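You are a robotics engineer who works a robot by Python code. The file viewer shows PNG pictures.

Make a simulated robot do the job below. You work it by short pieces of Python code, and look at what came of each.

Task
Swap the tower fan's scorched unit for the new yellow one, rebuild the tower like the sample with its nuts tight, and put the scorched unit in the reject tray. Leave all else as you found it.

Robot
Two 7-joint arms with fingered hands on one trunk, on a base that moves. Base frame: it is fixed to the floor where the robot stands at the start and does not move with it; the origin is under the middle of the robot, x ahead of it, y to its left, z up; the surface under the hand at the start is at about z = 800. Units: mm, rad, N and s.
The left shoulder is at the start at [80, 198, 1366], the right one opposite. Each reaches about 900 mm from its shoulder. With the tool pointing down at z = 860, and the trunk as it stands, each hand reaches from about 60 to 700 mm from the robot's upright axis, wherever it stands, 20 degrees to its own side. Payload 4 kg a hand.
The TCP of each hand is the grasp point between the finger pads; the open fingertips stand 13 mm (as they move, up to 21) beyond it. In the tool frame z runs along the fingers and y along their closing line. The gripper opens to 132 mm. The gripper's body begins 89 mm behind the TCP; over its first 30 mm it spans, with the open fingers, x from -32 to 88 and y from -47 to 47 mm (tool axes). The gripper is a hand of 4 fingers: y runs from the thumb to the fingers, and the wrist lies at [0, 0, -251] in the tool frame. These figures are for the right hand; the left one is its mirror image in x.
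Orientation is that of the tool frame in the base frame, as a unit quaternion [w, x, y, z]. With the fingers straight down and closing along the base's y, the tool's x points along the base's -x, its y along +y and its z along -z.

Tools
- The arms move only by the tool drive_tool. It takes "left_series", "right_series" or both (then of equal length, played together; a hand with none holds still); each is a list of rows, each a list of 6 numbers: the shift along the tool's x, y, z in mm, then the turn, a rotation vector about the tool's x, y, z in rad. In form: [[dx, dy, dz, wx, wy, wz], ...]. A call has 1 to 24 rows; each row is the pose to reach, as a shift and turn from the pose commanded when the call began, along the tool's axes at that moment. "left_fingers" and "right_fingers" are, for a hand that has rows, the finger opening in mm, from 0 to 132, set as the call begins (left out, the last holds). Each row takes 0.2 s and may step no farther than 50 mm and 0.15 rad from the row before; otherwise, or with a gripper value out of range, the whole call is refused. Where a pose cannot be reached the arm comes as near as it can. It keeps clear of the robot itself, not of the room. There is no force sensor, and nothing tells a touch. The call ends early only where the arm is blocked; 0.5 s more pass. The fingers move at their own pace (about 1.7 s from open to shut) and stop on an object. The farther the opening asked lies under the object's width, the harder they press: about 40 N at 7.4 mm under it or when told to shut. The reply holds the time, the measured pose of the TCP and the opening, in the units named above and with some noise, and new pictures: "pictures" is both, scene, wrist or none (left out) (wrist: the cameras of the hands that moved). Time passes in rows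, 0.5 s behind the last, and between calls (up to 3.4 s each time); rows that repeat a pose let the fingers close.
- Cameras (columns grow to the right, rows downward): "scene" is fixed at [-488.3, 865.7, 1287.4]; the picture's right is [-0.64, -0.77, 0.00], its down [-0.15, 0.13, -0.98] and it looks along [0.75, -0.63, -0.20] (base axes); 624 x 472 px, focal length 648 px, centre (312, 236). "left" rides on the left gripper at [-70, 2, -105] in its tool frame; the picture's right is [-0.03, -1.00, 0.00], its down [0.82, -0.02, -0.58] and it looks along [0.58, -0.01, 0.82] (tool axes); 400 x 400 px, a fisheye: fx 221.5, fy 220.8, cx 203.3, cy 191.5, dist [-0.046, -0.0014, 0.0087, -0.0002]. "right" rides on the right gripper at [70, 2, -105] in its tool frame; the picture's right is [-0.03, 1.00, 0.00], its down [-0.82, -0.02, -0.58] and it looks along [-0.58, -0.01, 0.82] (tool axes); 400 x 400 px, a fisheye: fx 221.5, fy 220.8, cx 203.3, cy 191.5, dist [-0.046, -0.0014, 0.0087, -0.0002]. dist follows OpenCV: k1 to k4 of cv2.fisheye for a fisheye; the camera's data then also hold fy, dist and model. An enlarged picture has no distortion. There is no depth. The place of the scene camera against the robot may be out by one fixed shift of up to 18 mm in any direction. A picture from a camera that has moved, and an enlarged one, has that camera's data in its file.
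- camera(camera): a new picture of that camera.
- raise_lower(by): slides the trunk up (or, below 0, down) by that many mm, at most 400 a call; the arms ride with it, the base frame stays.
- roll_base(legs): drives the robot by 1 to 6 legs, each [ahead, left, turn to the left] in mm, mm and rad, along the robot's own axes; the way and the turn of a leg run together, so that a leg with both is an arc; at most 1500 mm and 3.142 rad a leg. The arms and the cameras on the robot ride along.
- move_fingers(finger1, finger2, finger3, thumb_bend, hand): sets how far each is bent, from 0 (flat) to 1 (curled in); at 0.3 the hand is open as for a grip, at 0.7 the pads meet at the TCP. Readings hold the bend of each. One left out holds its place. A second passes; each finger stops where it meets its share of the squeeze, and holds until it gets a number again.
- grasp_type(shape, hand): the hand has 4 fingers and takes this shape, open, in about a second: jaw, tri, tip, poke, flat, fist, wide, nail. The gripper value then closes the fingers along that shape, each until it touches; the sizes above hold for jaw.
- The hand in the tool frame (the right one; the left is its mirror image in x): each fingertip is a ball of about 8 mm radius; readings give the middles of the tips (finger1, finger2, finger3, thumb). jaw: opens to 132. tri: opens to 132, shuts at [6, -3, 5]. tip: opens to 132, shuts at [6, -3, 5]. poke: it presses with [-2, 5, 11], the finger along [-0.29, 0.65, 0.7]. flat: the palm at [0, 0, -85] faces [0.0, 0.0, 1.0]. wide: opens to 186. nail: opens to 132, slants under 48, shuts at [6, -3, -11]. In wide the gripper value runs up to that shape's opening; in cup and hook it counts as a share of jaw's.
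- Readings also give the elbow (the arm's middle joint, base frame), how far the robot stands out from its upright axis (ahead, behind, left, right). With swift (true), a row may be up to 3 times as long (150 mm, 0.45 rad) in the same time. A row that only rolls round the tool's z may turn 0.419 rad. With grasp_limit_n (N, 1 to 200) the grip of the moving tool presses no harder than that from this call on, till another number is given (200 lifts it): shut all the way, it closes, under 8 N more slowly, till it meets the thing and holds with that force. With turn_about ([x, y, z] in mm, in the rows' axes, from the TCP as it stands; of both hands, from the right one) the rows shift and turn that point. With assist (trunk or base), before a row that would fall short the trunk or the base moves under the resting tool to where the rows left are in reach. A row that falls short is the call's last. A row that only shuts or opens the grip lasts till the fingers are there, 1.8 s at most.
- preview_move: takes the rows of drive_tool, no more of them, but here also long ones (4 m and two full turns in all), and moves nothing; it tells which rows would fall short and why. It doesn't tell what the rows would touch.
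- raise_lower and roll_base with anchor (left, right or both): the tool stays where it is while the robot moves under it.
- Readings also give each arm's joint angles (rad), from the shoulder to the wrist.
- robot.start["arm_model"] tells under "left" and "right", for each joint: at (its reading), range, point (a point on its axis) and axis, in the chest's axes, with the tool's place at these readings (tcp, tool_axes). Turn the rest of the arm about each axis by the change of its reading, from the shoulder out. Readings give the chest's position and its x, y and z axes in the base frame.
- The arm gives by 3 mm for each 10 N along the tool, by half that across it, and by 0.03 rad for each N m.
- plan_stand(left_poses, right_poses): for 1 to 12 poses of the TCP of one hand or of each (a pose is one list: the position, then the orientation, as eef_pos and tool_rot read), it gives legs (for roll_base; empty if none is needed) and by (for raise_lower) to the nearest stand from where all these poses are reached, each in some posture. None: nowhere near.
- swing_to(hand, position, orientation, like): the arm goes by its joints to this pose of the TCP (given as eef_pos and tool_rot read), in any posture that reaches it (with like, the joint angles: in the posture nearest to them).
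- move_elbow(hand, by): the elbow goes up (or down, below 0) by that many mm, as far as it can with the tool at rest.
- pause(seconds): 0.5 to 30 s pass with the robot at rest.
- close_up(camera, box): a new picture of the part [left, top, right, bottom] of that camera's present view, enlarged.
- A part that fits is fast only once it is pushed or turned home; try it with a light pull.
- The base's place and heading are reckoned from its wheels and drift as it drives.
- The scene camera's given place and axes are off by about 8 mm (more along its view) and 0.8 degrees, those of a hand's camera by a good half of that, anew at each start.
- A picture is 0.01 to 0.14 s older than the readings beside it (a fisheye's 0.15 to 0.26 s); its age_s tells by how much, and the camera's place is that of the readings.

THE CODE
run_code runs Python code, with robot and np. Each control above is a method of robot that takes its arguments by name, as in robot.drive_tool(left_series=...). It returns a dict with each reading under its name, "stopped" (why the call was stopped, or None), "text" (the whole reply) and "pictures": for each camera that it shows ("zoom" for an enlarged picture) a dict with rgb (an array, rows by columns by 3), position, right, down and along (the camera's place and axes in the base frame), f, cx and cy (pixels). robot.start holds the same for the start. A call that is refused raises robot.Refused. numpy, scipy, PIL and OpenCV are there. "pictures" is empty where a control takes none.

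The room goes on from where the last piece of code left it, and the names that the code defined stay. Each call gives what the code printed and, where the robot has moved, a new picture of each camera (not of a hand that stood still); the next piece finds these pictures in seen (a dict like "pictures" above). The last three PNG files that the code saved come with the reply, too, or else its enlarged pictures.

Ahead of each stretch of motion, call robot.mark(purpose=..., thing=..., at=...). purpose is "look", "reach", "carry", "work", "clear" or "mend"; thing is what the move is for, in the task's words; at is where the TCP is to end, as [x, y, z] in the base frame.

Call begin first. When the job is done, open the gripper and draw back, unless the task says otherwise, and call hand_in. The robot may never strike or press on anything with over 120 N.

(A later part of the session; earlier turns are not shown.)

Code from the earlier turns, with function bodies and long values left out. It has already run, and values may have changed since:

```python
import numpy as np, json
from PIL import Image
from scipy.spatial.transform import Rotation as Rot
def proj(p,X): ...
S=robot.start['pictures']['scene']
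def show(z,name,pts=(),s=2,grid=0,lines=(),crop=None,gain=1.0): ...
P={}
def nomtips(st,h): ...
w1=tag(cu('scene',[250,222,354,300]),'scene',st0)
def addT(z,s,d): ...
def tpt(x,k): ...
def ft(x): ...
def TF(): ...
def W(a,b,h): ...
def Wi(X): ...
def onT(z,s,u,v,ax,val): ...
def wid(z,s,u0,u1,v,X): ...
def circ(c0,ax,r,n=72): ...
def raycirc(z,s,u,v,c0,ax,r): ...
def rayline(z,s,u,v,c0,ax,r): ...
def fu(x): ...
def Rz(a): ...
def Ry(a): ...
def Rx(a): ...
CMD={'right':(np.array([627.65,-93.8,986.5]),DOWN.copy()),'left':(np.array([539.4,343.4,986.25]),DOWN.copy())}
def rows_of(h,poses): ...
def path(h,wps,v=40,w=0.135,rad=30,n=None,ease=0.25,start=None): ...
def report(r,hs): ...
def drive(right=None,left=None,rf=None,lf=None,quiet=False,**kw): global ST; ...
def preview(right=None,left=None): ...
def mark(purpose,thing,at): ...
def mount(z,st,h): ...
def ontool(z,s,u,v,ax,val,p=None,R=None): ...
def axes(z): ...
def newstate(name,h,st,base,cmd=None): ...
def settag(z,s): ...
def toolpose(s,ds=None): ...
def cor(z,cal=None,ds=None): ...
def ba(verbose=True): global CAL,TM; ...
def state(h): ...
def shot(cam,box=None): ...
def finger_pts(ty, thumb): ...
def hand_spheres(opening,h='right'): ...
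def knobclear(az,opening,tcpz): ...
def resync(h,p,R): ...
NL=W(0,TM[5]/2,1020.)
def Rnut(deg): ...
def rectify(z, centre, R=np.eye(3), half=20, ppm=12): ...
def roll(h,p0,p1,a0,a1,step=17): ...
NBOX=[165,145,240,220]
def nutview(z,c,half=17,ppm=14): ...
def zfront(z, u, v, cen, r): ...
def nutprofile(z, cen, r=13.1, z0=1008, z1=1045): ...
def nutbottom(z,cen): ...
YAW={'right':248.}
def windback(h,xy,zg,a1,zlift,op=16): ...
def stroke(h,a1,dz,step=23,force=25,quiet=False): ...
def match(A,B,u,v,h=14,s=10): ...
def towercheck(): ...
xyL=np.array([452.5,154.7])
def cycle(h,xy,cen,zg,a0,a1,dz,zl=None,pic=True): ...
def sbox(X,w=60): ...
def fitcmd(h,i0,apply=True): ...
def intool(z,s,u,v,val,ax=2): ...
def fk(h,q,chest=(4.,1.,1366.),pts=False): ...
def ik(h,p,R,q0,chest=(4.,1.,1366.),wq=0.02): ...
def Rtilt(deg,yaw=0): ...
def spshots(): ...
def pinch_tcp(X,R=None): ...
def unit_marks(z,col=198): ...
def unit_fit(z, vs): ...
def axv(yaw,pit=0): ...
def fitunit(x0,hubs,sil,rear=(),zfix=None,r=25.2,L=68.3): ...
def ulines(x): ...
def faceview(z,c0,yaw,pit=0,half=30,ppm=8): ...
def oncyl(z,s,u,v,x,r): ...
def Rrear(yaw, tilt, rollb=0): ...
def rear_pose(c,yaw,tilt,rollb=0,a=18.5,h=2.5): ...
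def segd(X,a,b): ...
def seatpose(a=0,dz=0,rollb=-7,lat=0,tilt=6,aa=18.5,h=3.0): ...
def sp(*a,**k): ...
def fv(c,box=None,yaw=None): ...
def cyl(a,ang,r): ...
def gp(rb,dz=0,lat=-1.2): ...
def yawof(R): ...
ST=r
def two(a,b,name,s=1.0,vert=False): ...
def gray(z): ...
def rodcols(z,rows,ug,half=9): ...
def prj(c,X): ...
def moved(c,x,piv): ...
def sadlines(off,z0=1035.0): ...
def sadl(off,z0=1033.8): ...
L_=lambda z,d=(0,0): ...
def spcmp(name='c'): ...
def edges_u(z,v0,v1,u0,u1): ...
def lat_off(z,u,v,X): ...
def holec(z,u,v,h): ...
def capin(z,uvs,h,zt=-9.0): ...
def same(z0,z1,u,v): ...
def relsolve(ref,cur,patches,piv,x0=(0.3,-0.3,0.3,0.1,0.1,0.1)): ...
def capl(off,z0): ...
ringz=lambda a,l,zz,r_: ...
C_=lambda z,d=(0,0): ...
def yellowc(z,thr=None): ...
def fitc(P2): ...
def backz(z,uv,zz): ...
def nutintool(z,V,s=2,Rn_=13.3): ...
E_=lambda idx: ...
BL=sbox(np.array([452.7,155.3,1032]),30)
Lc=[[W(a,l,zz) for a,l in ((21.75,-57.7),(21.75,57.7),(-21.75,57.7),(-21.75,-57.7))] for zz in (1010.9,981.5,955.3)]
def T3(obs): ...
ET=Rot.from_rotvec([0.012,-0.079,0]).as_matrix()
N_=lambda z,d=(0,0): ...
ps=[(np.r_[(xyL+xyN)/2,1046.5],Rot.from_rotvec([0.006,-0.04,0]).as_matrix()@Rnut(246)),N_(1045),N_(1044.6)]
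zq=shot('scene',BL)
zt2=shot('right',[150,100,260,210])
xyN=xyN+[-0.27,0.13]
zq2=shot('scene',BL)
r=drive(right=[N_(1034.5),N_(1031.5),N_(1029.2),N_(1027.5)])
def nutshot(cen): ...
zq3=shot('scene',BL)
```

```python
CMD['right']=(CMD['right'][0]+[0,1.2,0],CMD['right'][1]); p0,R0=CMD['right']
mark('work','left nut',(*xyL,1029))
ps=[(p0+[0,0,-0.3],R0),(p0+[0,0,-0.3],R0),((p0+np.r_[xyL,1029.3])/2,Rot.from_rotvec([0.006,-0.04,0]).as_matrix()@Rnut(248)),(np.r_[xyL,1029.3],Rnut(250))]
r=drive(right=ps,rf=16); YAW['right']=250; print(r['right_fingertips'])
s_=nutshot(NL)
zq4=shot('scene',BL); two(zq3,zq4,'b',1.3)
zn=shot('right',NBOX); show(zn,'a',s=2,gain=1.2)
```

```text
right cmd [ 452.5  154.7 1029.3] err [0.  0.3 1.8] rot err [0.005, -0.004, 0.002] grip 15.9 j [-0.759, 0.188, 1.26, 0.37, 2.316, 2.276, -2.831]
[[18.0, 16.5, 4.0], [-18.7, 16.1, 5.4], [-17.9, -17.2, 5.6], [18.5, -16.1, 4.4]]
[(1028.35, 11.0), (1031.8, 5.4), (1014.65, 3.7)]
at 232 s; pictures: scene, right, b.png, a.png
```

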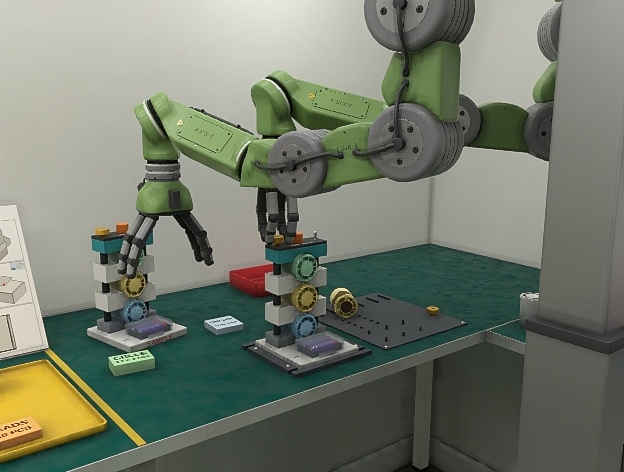

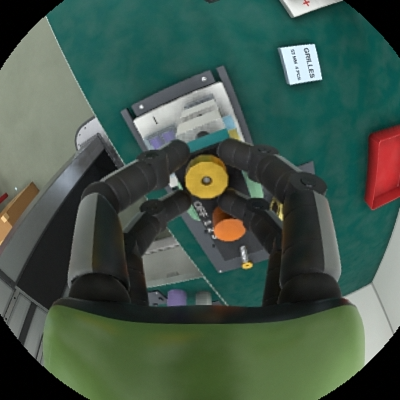

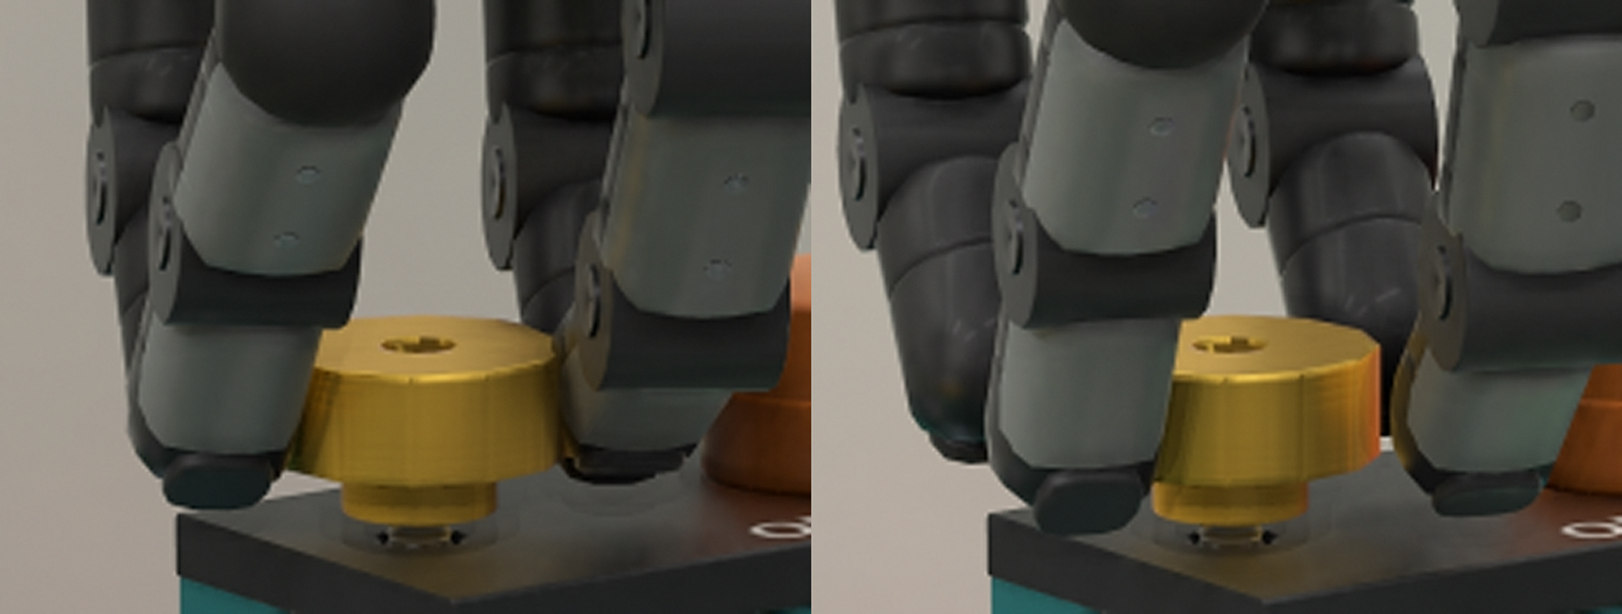

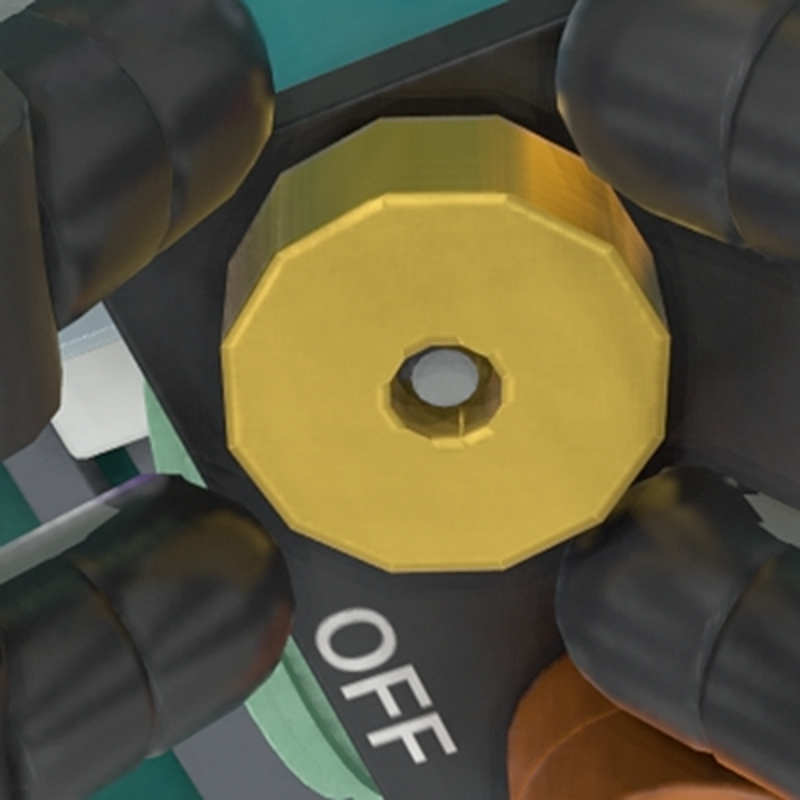

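```python
V=[(385,192),(505,191),(610,245),(668,338),(664,437),(603,521),(504,571),(393,572),(292,528),(229,446),(223,348),(280,250)]
print(nutintool(zn,V))
xyL2=xyL+np.array([0.7,-0.2])
def stroke2(h,xy,z0,a1,dz,step=23,force=25,quiet=False):
    a0=YAW[h]; p0=np.r_[xy,z0]
    ps=[(p0,Rnut(a0))]*2+roll(h,p0,p0+[0,0,dz],a0,a1,step)
    r=drive(**{h:ps,h[0]+'f':0},grasp_limit_n=force,quiet=quiet); YAW[h]=a1; return r
mark('work','left nut',(*xyL2,1027.7))
r=stroke2('right',xyL2,1028.9,-88,-1.2); print(r['right_fingertips'],r['chest position'])
s_=nutshot(NL); zq5=shot('scene',BL); two(zq4,zq5,'b',1.3)
zn=shot('right',NBOX); show(zn,'a',s=1.5,gain=1.2)
```

```text
[ 1.66  1.5  -1.68]
right cmd [ 453.2  154.5 1027.7] err [ 0.7 -0.5  0.6] rot err [0.0, -0.003, 0.002] grip 0.0 j [-0.757, 0.377, 0.574, 1.086, 1.941, 2.754, 2.695]
[[17.4, 3.3, 3.3], [-18.0, 2.9, 3.0], [-18.3, -2.5, 5.3], [19.4, -3.5, 4.3]] [4.2, 3.1, 1399.2]
[(1027.45, 8.0), (1038.15, 4.8), (1017.95, 3.9)]
at 236 s; pictures: scene, right, b.png, a.png
```

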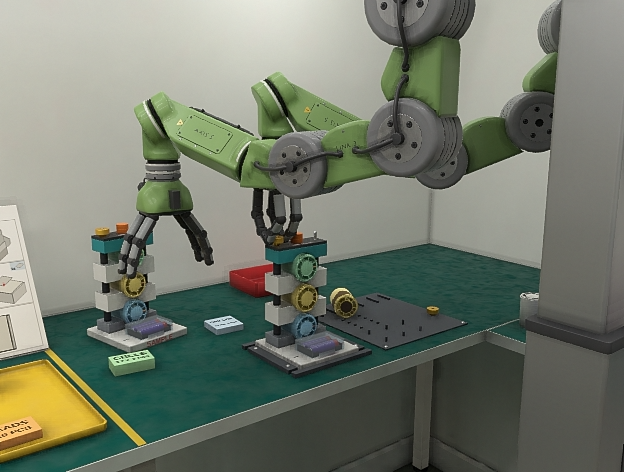

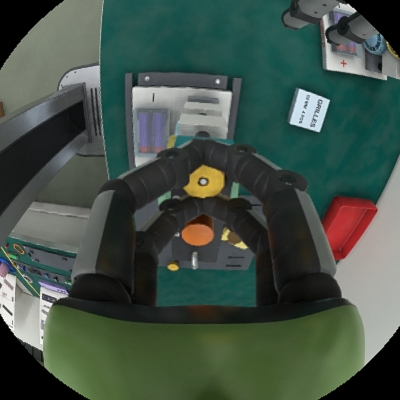

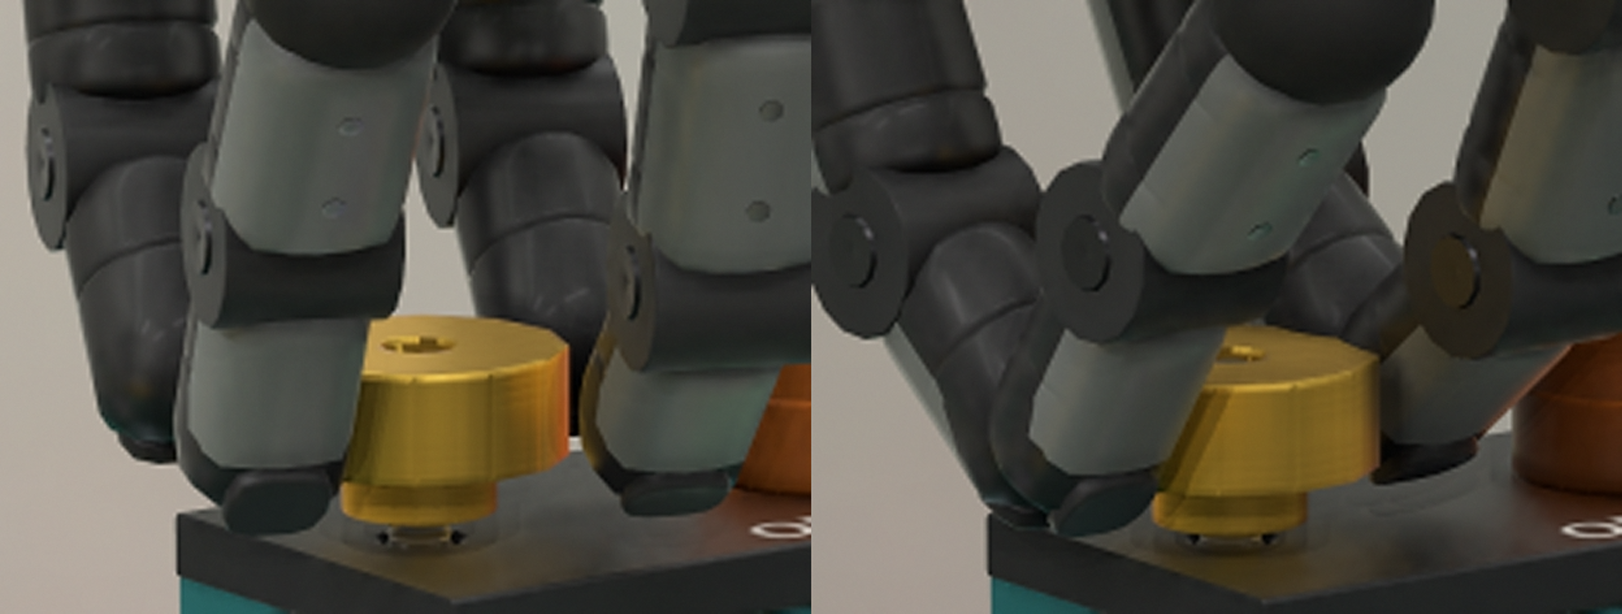

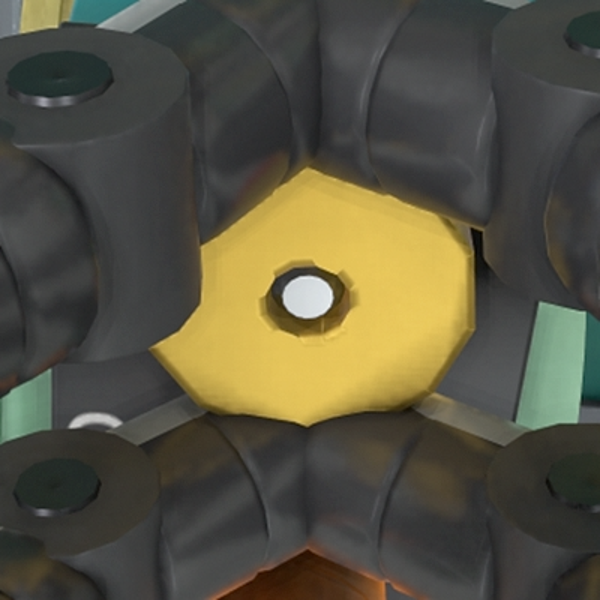

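```python
def cyc(xy,cen,top,a0,a1,force=25):
    zg=top+0.55
    windback('right',xy,zg,a0,zg+7.5)
    r=stroke('right',a1,-(a0-a1)/360-0.1,force=force)
    u=proj(cor(S),cen+[0,0,8]); box=[int(u[0]-24),int(u[1]-20),int(u[0]+36),int(u[1]+25)]
    s_=shot('scene',box); nb=nutbottom(s_,cen); print(r['right_fingertips'],r['clock'],nb); return nb[0][0]
xyL2=np.array([452.7,155.0])
mark('work','left nut',(*xyL2,1026))
t=cyc(xyL2,NL,1027.45,250,-88)
if abs(t-1026.5)<0.3: t=cyc(xyL2,NL,t,250,-88)
zq6=shot('scene',BL); two(zq5,zq6,'b',1.3)
A,B,C=towercheck()
```

```text
right cmd [ 452.7   155.   1026.96] err [ 1.1  -0.9   0.54] rot err [0.0, 0.0, -0.005] grip 0.0 j [-0.759, 0.485, 0.288, 1.278, 1.895, 2.808, 2.655]
[[17.7, 2.4, 3.0], [-17.4, 2.4, 2.4], [-18.0, -4.1, 4.0], [19.2, -4.3, 4.5]] 244.8 [(1030.15, 7.6), (1026.35, 7.1), (1037.4, 5.9)]
cap nl top  right  0.06 up  1.23  q 0.95
cap nl bot  right  0.02 up  1.21  q 0.99
cap nr      right -0.09 up  1.12  q 0.97
rod R tip   right -0.39 up  0.03  q 0.41
green       right -0.15 up  0.44  q 0.87
upper nl    right  0.10 up  0.39  q 0.92
upper nr    right -0.66 up  0.61  q 0.96
mid unit    right  0.61 up -0.22  q 0.84
lower nl    right -0.05 up  0.01  q 0.96
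blue        right -0.60 up -0.00  q 0.94
grey nl     right -0.47 up -0.09  q 0.92
base fl     right -0.48 up -0.29  q 0.97
base nl     right  0.82 up  0.02  q 1.00
base nr     right  0.18 up  0.09  q 0.96
jig         right -0.00 up  0.02  q 0.99
at 245 s; pictures: scene, b.png
```

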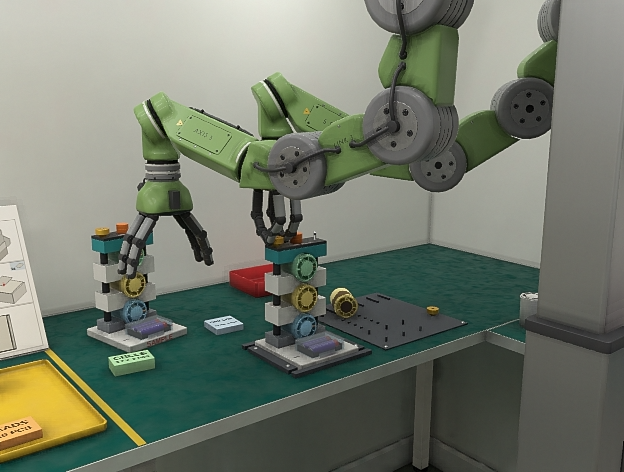

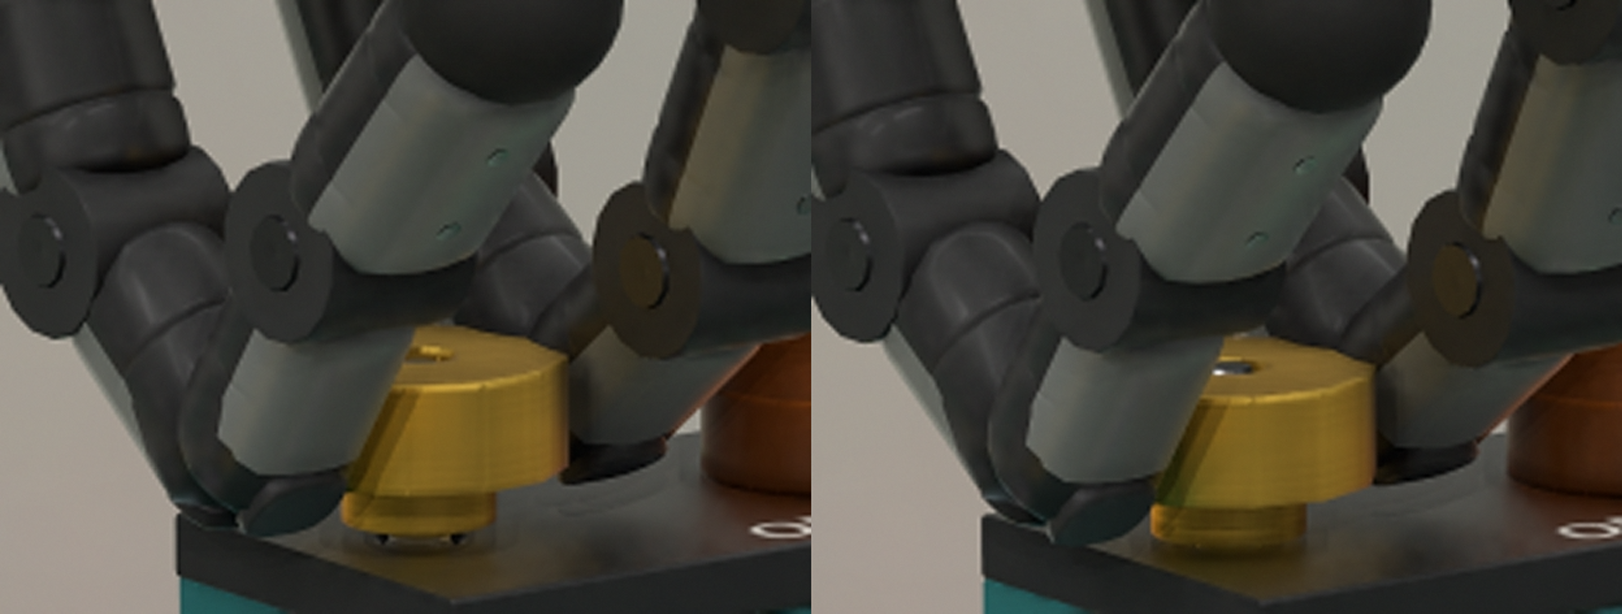

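```python
print(ST['right_elbow'],ST['chest position'])
def cyc(xy,cen,top,a0,a1,force=25):
    zg=top+0.55
    r0=windback('right',xy,zg,a0,zg+7.5); print('wound',r0['right_joint angles'],r0['right_elbow'],r0['chest position'])
    r=stroke('right',a1,-(a0-a1)/360-0.1,force=force)
    return nuth(cen,top-(a0-a1)/360)
def nuth(cen,exp):
    u=proj(cor(S),cen+[0,0,8]); box=[int(u[0]-24),int(u[1]-20),int(u[0]+36),int(u[1]+25)]
    s_=shot('scene',box); hs,pr_=nutprofile(s_,cen); y=pr_[:,0]+pr_[:,1]; g=np.convolve(np.gradient(y),np.ones(5)/5,'same')
    m=np.abs(hs-exp)<1.3; t=hs[m][np.argmax(g[m])]; m2=np.abs(hs-exp+9.5)<1.3; b=hs[m2][np.argmax(g[m2])]
    print(ST['right_fingertips'],ST['clock'],ST['right_elbow'],ST['chest position'],'top %.2f bottom %.2f'%(t,b)); return t
t=cyc(xyL2,NL,1026.35,250,-88)
zq7=shot('scene',BL); two(zq6,zq7,'b',1.3)
A,B,C=towercheck()
```

```text
[238.4, -43.7, 1174.3] [5.2, 2.2, 1414.6]
wound [-0.761, 0.176, 1.157, 0.412, 2.386, 2.161, -2.758] [226.3, -58.0, 1262.1] [3.5, 2.7, 1431.7]
right cmd [ 452.7   155.   1025.86] err [ 2.   -0.6   1.24] rot err [0.003, 0.0, -0.002] grip 0.3 j [-0.757, 0.501, 0.213, 1.306, 1.997, 2.695, 2.752]
[[18.0, 3.3, 4.0], [-18.6, 2.9, 2.2], [-18.3, -4.3, 4.7], [19.5, -3.8, 3.0]] 253.8 [236.7, -48.6, 1177.7] [3.3, 3.5, 1431.4] top 1025.55 bottom 1015.95
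cap nl top  right -1.11 up  1.16  q 0.86
cap nl bot  right -1.13 up  1.19  q 0.98
cap nr      right -0.66 up  1.00  q 1.00
rod R tip   right -0.87 up  0.01  q 0.41
green       right -0.92 up  0.32  q 0.90
upper nl    right -0.78 up  0.30  q 0.92
upper nr    right -0.89 up  0.41  q 0.96
mid unit    right -0.01 up -0.28  q 0.88
lower nl    right -0.97 up -0.00  q 0.97
blue        right -1.20 up -0.04  q 0.94
grey nl     right -1.39 up -0.03  q 0.93
base fl     right -0.69 up -0.10  q 0.98
base nl     right -0.43 up -0.04  q 1.00
base nr     right -0.31 up -0.05  q 0.96
jig         right -0.01 up  0.02  q 0.99
at 254 s; pictures: scene, b.png
```

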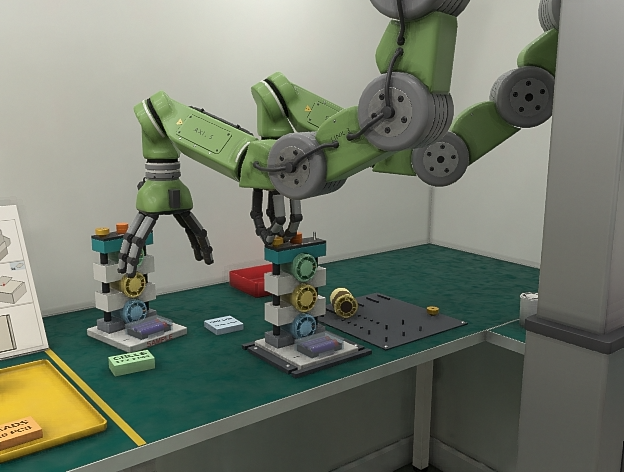

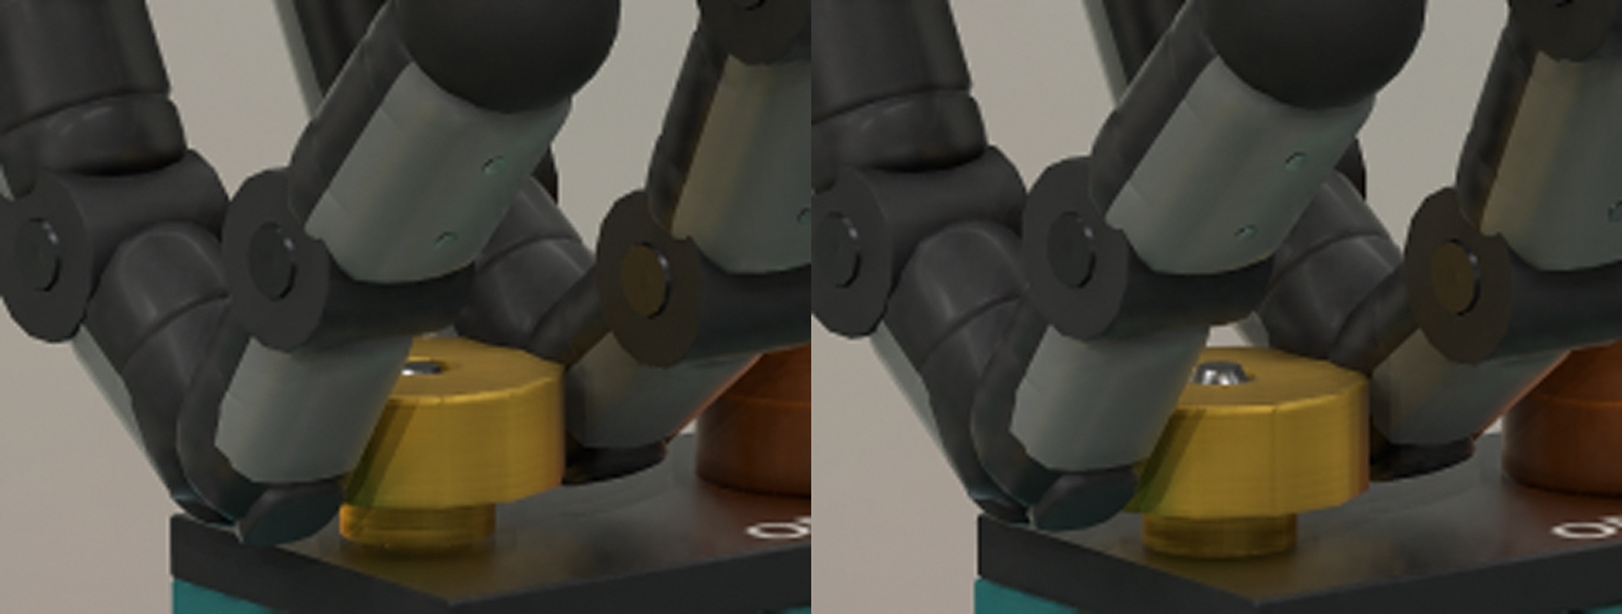

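```python
xyL2=np.array([451.9,155.0])
mark('work','left nut',(*xyL2,1024.5))
t=cyc(xyL2,NL,1025.0,250,-88)
zq8=shot('scene',BL); two(zq7,zq8,'b',1.3)
A,B,C=towercheck()
zn=shot('right',NBOX); show(zn,'a',s=1.5,gain=1.2)
```

```text
wound [-0.757, 0.171, 1.176, 0.387, 2.403, 2.142, -2.745] [225.2, -61.8, 1265.5] [3.6, 1.9, 1433.2]
right cmd [ 451.9   155.   1024.51] err [0.9  0.1  0.29] rot err [-0.001, -0.004, 0.001] grip 0.0 j [-0.761, 0.482, 0.239, 1.283, 2.018, 2.665, 2.779]
[[18.1, 2.6, 3.1], [-19.0, 2.5, 3.7], [-17.7, -3.4, 3.1], [19.4, -3.1, 3.1]] 262.6 [234.9, -49.9, 1180.7] [5.9, 3.3, 1433.9] top 1024.55 bottom 1015.00
cap nl top  right -0.08 up -0.01  q 0.86
cap nl bot  right -0.43 up  0.04  q 0.99
cap nr      right -0.33 up  0.66  q 1.00
rod R tip   right -0.35 up -0.02  q 0.43
green       right -0.31 up -0.00  q 0.95
upper nl    right -0.26 up -0.28  q 0.96
upper nr    right -0.34 up  0.31  q 0.99
mid unit    right  0.54 up -0.46  q 0.82
lower nl    right -0.36 up -0.32  q 0.95
blue        right -0.66 up -0.15  q 0.90
grey nl     right -0.69 up -0.23  q 0.91
base fl     right -0.13 up -0.03  q 0.98
base nl     right  0.01 up -0.14  q 0.99
base nr     right -0.14 up -0.05  q 0.98
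jig         right  0.00 up  0.01  q 0.99
at 263 s; pictures: scene, right, b.png, a.png
```

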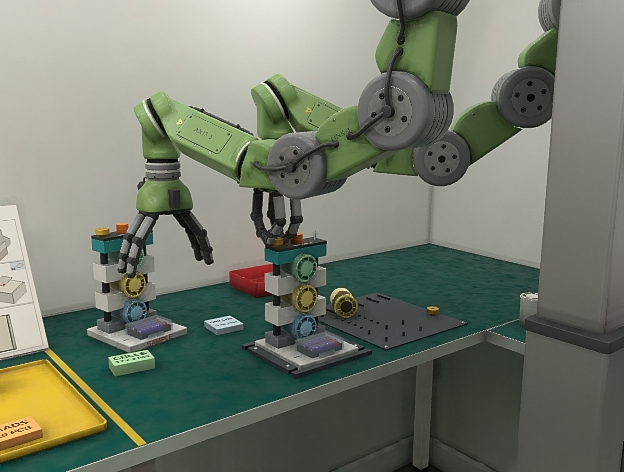

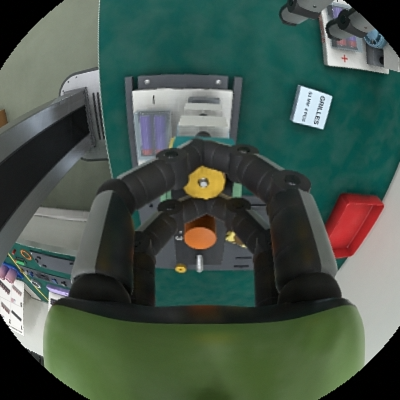

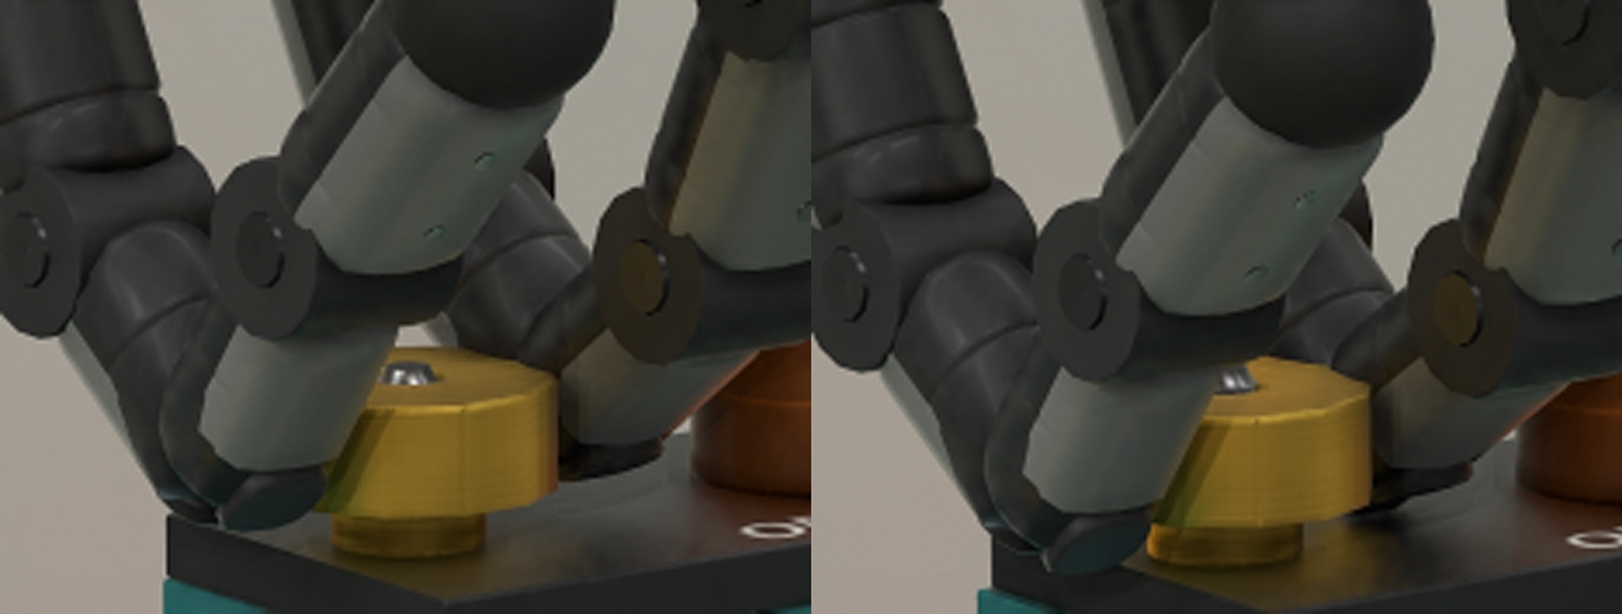

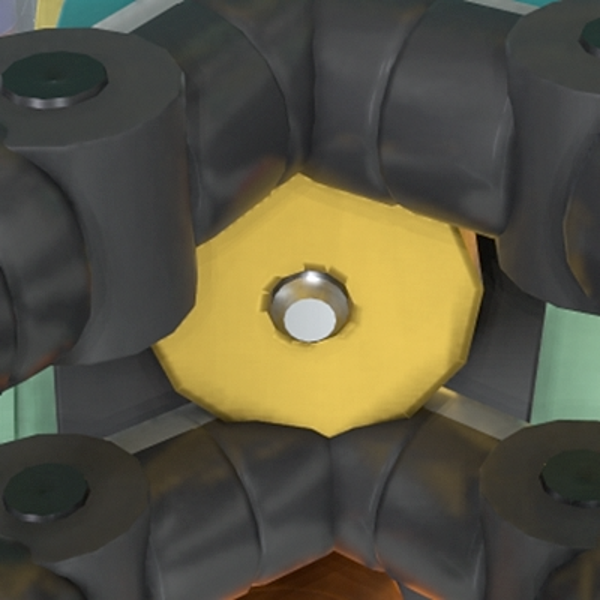

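```python
xyL2=np.array([452.0,154.9])
mark('work','left nut',(*xyL2,1025.3))
r=windback('right',xyL2,1025.7,70,1033.5); report(r,['right'])
zn0=shot('right',NBOX)
r=stroke('right',-50,-0.35,step=17); nuth(NL,1024.2)
zn1=shot('right',NBOX); two(zn0,zn1,'a',1.6)
A,B,C=towercheck()
zq9=shot('scene',BL); two(zq8,zq9,'b',1.3)
```

```text
right cmd [ 452.   154.9 1025.7] err [1.2 1.  0.4] rot err [0.0, 0.0, 0.002] grip 17.8 j [-0.759, 0.279, 0.752, 0.864, 2.213, 2.428, 0.208]
right cmd [ 452.    154.9  1025.35] err [ 1.3  -0.1   1.45] rot err [-0.004, -0.003, -0.001] grip 0.0 j [-0.761, 0.419, 0.391, 1.171, 2.063, 2.611, 2.161]
[[18.1, 0.5, 2.2], [-18.1, 4.8, 4.5], [-18.3, -0.6, 2.5], [19.1, -4.6, 3.0]] 268.4 [236.1, -49.7, 1190.4] [4.9, 2.4, 1433.2] top 1023.75 bottom 1015.80
cap nl top  right  1.20 up -0.08  q 0.75
cap nl bot  right -0.18 up -0.00  q 0.99
cap nr      right  0.34 up  0.65  q 1.00
rod R tip   right  0.26 up -0.01  q 0.39
green       right  0.13 up  0.00  q 0.92
upper nl    right  0.04 up -0.35  q 0.94
upper nr    right  0.30 up  0.32  q 0.98
mid unit    right  1.01 up -0.55  q 0.82
lower nl    right -0.01 up -0.34  q 0.96
blue        right -0.22 up -0.16  q 0.90
grey nl     right -0.46 up -0.09  q 0.92
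base fl     right  0.21 up -0.04  q 0.98
base nl     right  0.01 up -0.08  q 1.00
base nr     right  0.04 up -0.02  q 0.99
jig         right  0.01 up  0.01  q 0.99
at 268 s; pictures: scene, right, a.png, b.png
```

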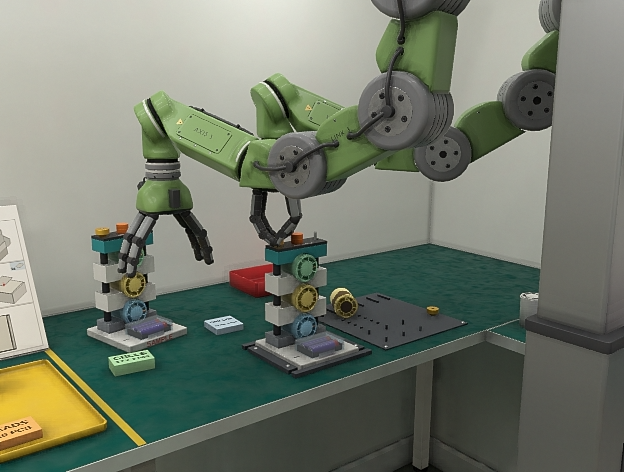

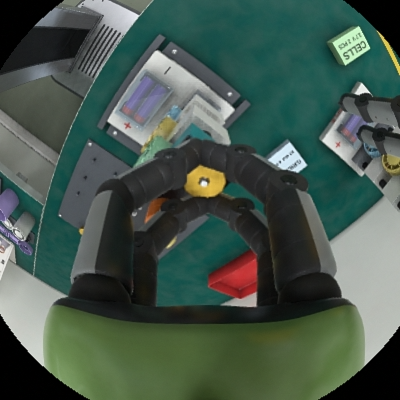

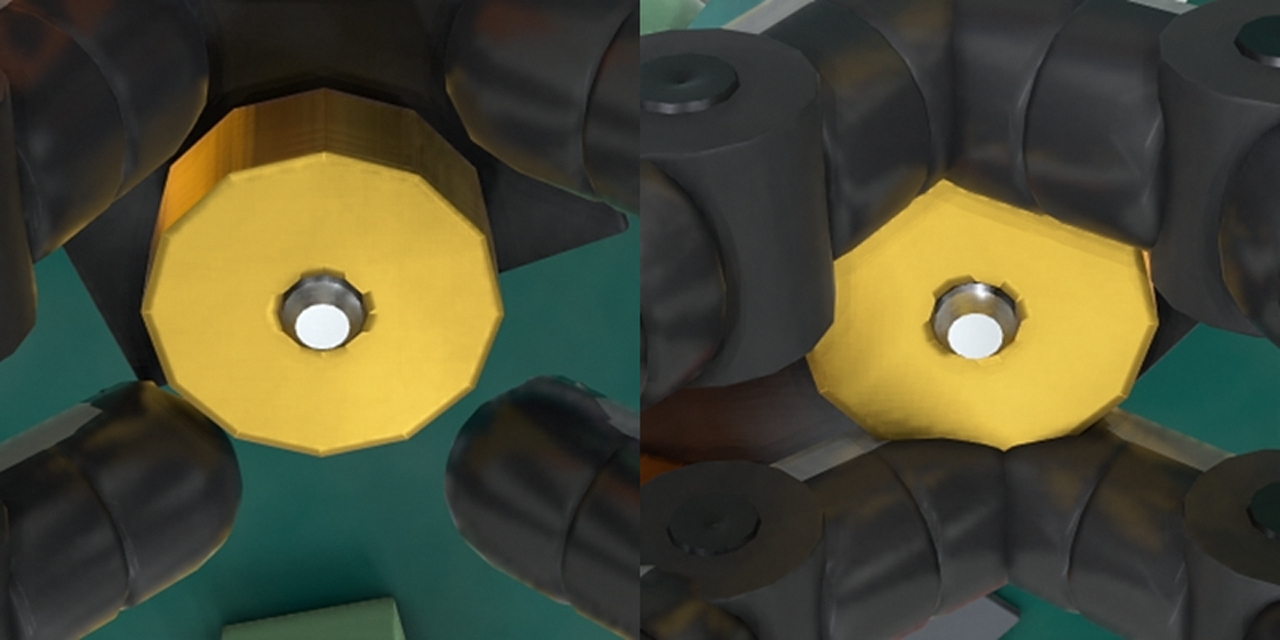

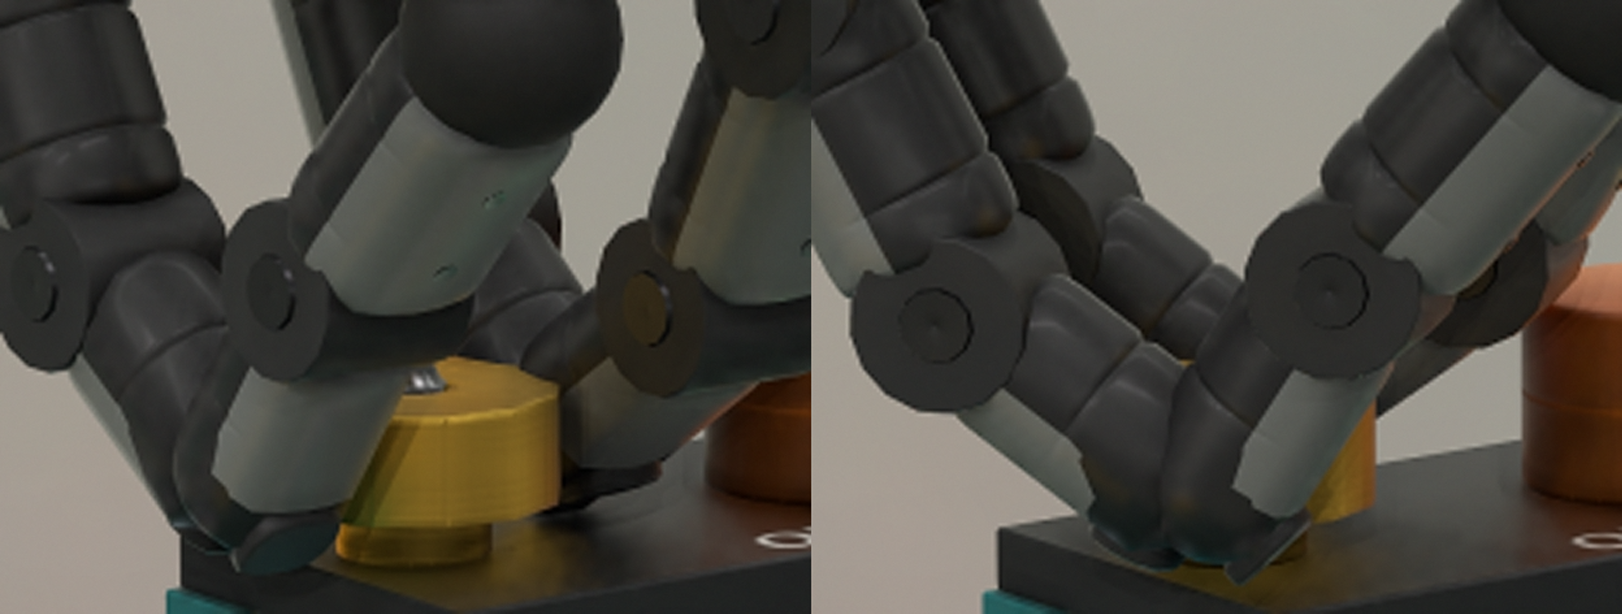

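```python
NB2=[188,167,220,199]
za=shot('right',NB2)
r=stroke('right',-88,-0.1,step=10,force=45); nuth(NL,1024.3)
zb=shot('right',NB2); two(za,zb,'a',1.6)
A,B,C=towercheck()
zq10=shot('scene',BL); two(zq8,zq10,'b',1.3)
```

```text
right cmd [ 452.    154.9  1025.25] err [ 1.5  -0.2   1.55] rot err [0.001, -0.001, 0.007] grip 0.0 j [-0.759, 0.469, 0.276, 1.253, 2.033, 2.653, 2.782]
[[17.8, -0.2, 2.3], [-18.1, 4.8, 4.5], [-18.2, -0.8, 3.2], [19.1, -4.6, 3.0]] 270.0 [238.0, -48.3, 1183.3] [4.6, 2.0, 1433.1] top 1024.35 bottom 1014.80
cap nl top  right  0.20 up -0.25  q 0.85
cap nl bot  right -0.28 up -0.05  q 0.99
cap nr      right  0.37 up  0.61  q 0.99
rod R tip   right  0.26 up -0.01  q 0.41
green       right  0.10 up -0.00  q 0.92
upper nl    right  0.01 up -0.37  q 0.94
upper nr    right  0.30 up  0.31  q 0.99
mid unit    right  1.01 up -0.54  q 0.82
lower nl    right -0.02 up -0.35  q 0.96
blue        right -0.22 up -0.16  q 0.90
grey nl     right -0.45 up -0.10  q 0.92
base fl     right  0.19 up -0.04  q 0.98
base nl     right  0.02 up -0.09  q 1.00
base nr     right  0.03 up -0.02  q 0.99
jig         right  0.01 up  0.01  q 0.99
at 270 s; pictures: scene, right, a.png, b.png
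```

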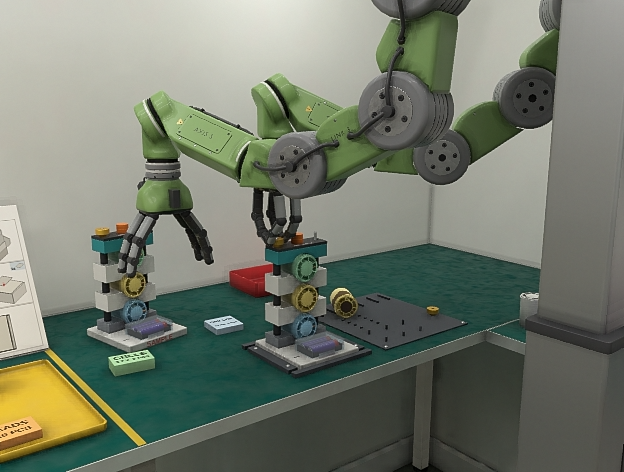

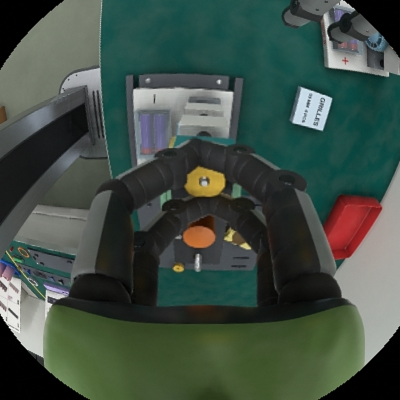

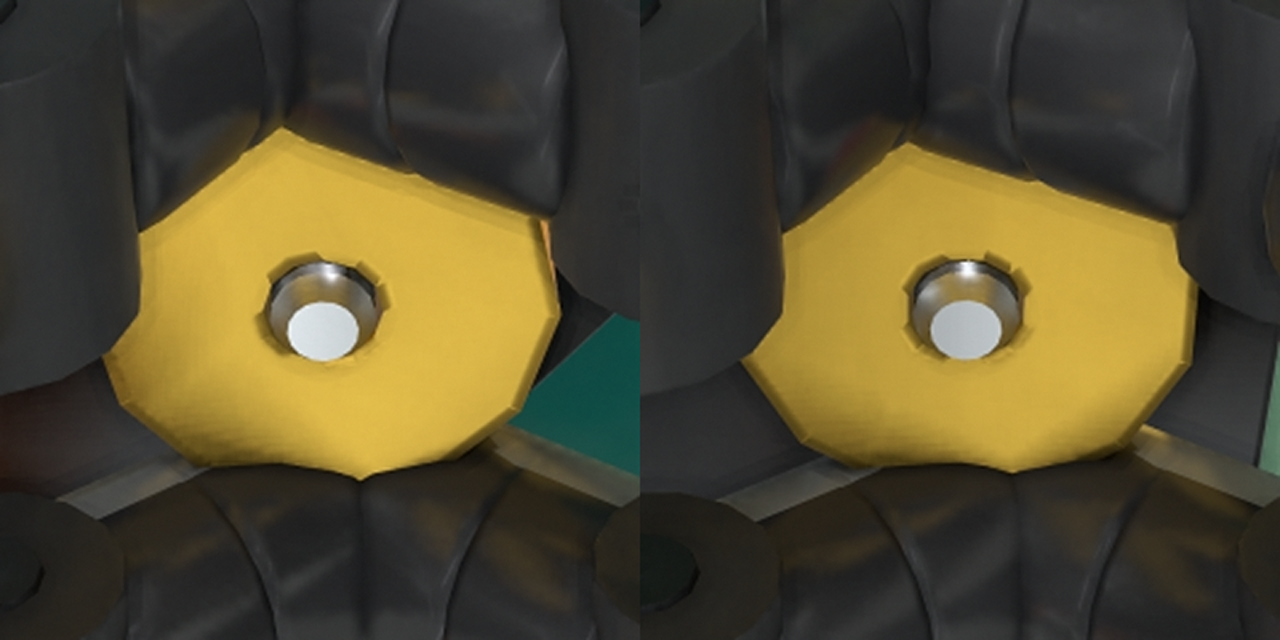

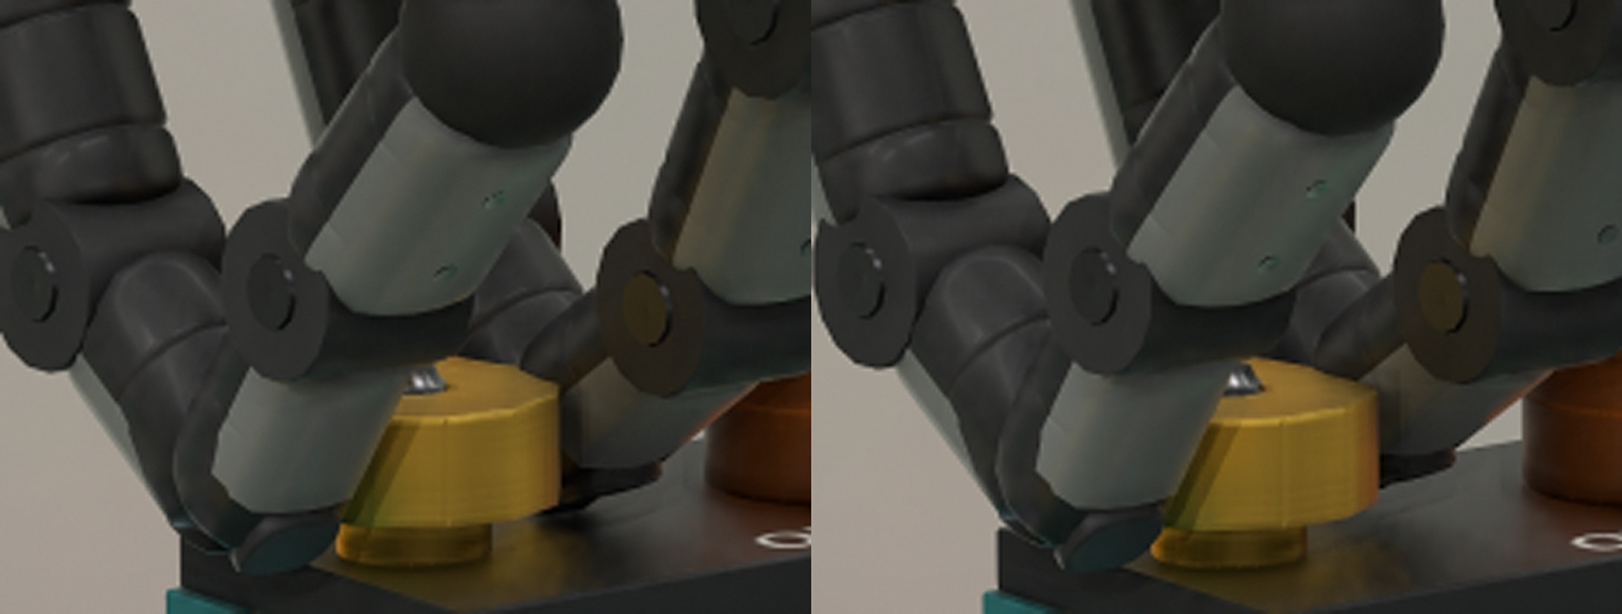

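```python
p0=CMD['right'][0]
mark('clear','left nut',(*xyL2,1046))
ps=[(p0+[0,0,0.5],Rnut(-88)),(p0+[0,0,4],Rnut(-88)),(p0+[0,0,13],Rnut(-84)),(p0+[0,-1,22],Rnut(-76))]
r=drive(right=ps,rf=17); YAW['right']=-76; print(r['right_fingertips'])
nuth(NL,1024.2)
A,B,C=towercheck()
def pair(ref,cur,crop,s,name,gain=1.3):
    ims=[np.array(Image.fromarray((255*(z_['rgb']/255.)**(1/gain)).astype(np.uint8)).crop(crop).resize(((crop[2]-crop[0])*s,(crop[3]-crop[1])*s),Image.BICUBIC)) for z_ in (ref,cur)]
    Image.fromarray(np.hstack(ims)).save(name+'.png')
pair(w1,A,(80,80,220,200),6,'a')
for nm,uv,h in (('tip',(159,97),6),('nut left top',(118,103),7),('nut front top',(160,110),5),('nut left bot',(118,134),7),('nut right bot',(200,134),7),('plate corner',(90,142),7)):
    d,q_=match(w1,A,*uv,h=h,s=5); print(nm,'right %.2f up %.2f q %.2f'%(d[0]/3.3,-d[1]/3.3,q_))
```

```text
right cmd [ 452.    153.9  1047.25] err [-0.1  -1.1   1.65] rot err [0.003, -0.003, -0.002] grip 18.0 j [-0.757, 0.424, 0.415, 1.197, 1.939, 2.759, 2.484]
[[17.7, 17.7, 5.2], [-18.2, 17.3, 6.1], [-18.4, -15.5, 5.6], [17.4, -17.1, 4.4]]
[[17.7, 17.7, 5.2], [-18.2, 17.3, 6.1], [-18.4, -15.5, 5.6], [17.4, -17.1, 4.4]] 271.9 [237.6, -45.0, 1196.2] [4.4, 1.7, 1433.1] top 1024.30 bottom 1014.80
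cap nl top  right  1.24 up -0.10  q 0.86
cap nl bot  right -0.35 up -0.09  q 0.98
cap nr      right  0.34 up  0.67  q 1.00
rod R tip   right  0.27 up -0.01  q 0.40
green       right  0.14 up  0.03  q 0.91
upper nl    right  0.04 up -0.35  q 0.94
upper nr    right  0.32 up  0.34  q 0.99
mid unit    right  1.03 up -0.52  q 0.83
lower nl    right -0.01 up -0.34  q 0.96
blue        right -0.24 up -0.13  q 0.92
grey nl     right -0.44 up -0.08  q 0.93
base fl     right  0.19 up -0.04  q 0.98
base nl     right  0.01 up -0.07  q 1.00
base nr     right  0.04 up -0.01  q 0.99
jig         right -0.00 up  0.02  q 0.99
tip right 0.08 up 0.04 q 0.80
nut left top right 1.52 up -0.69 q 0.64
nut front top right -0.73 up 0.04 q 0.82
nut left bot right 0.52 up -0.02 q 0.97
nut right bot right -0.11 up 0.04 q 0.96
plate corner right 1.22 up 0.01 q 1.00
at 272 s; pictures: scene, right, a.png
```

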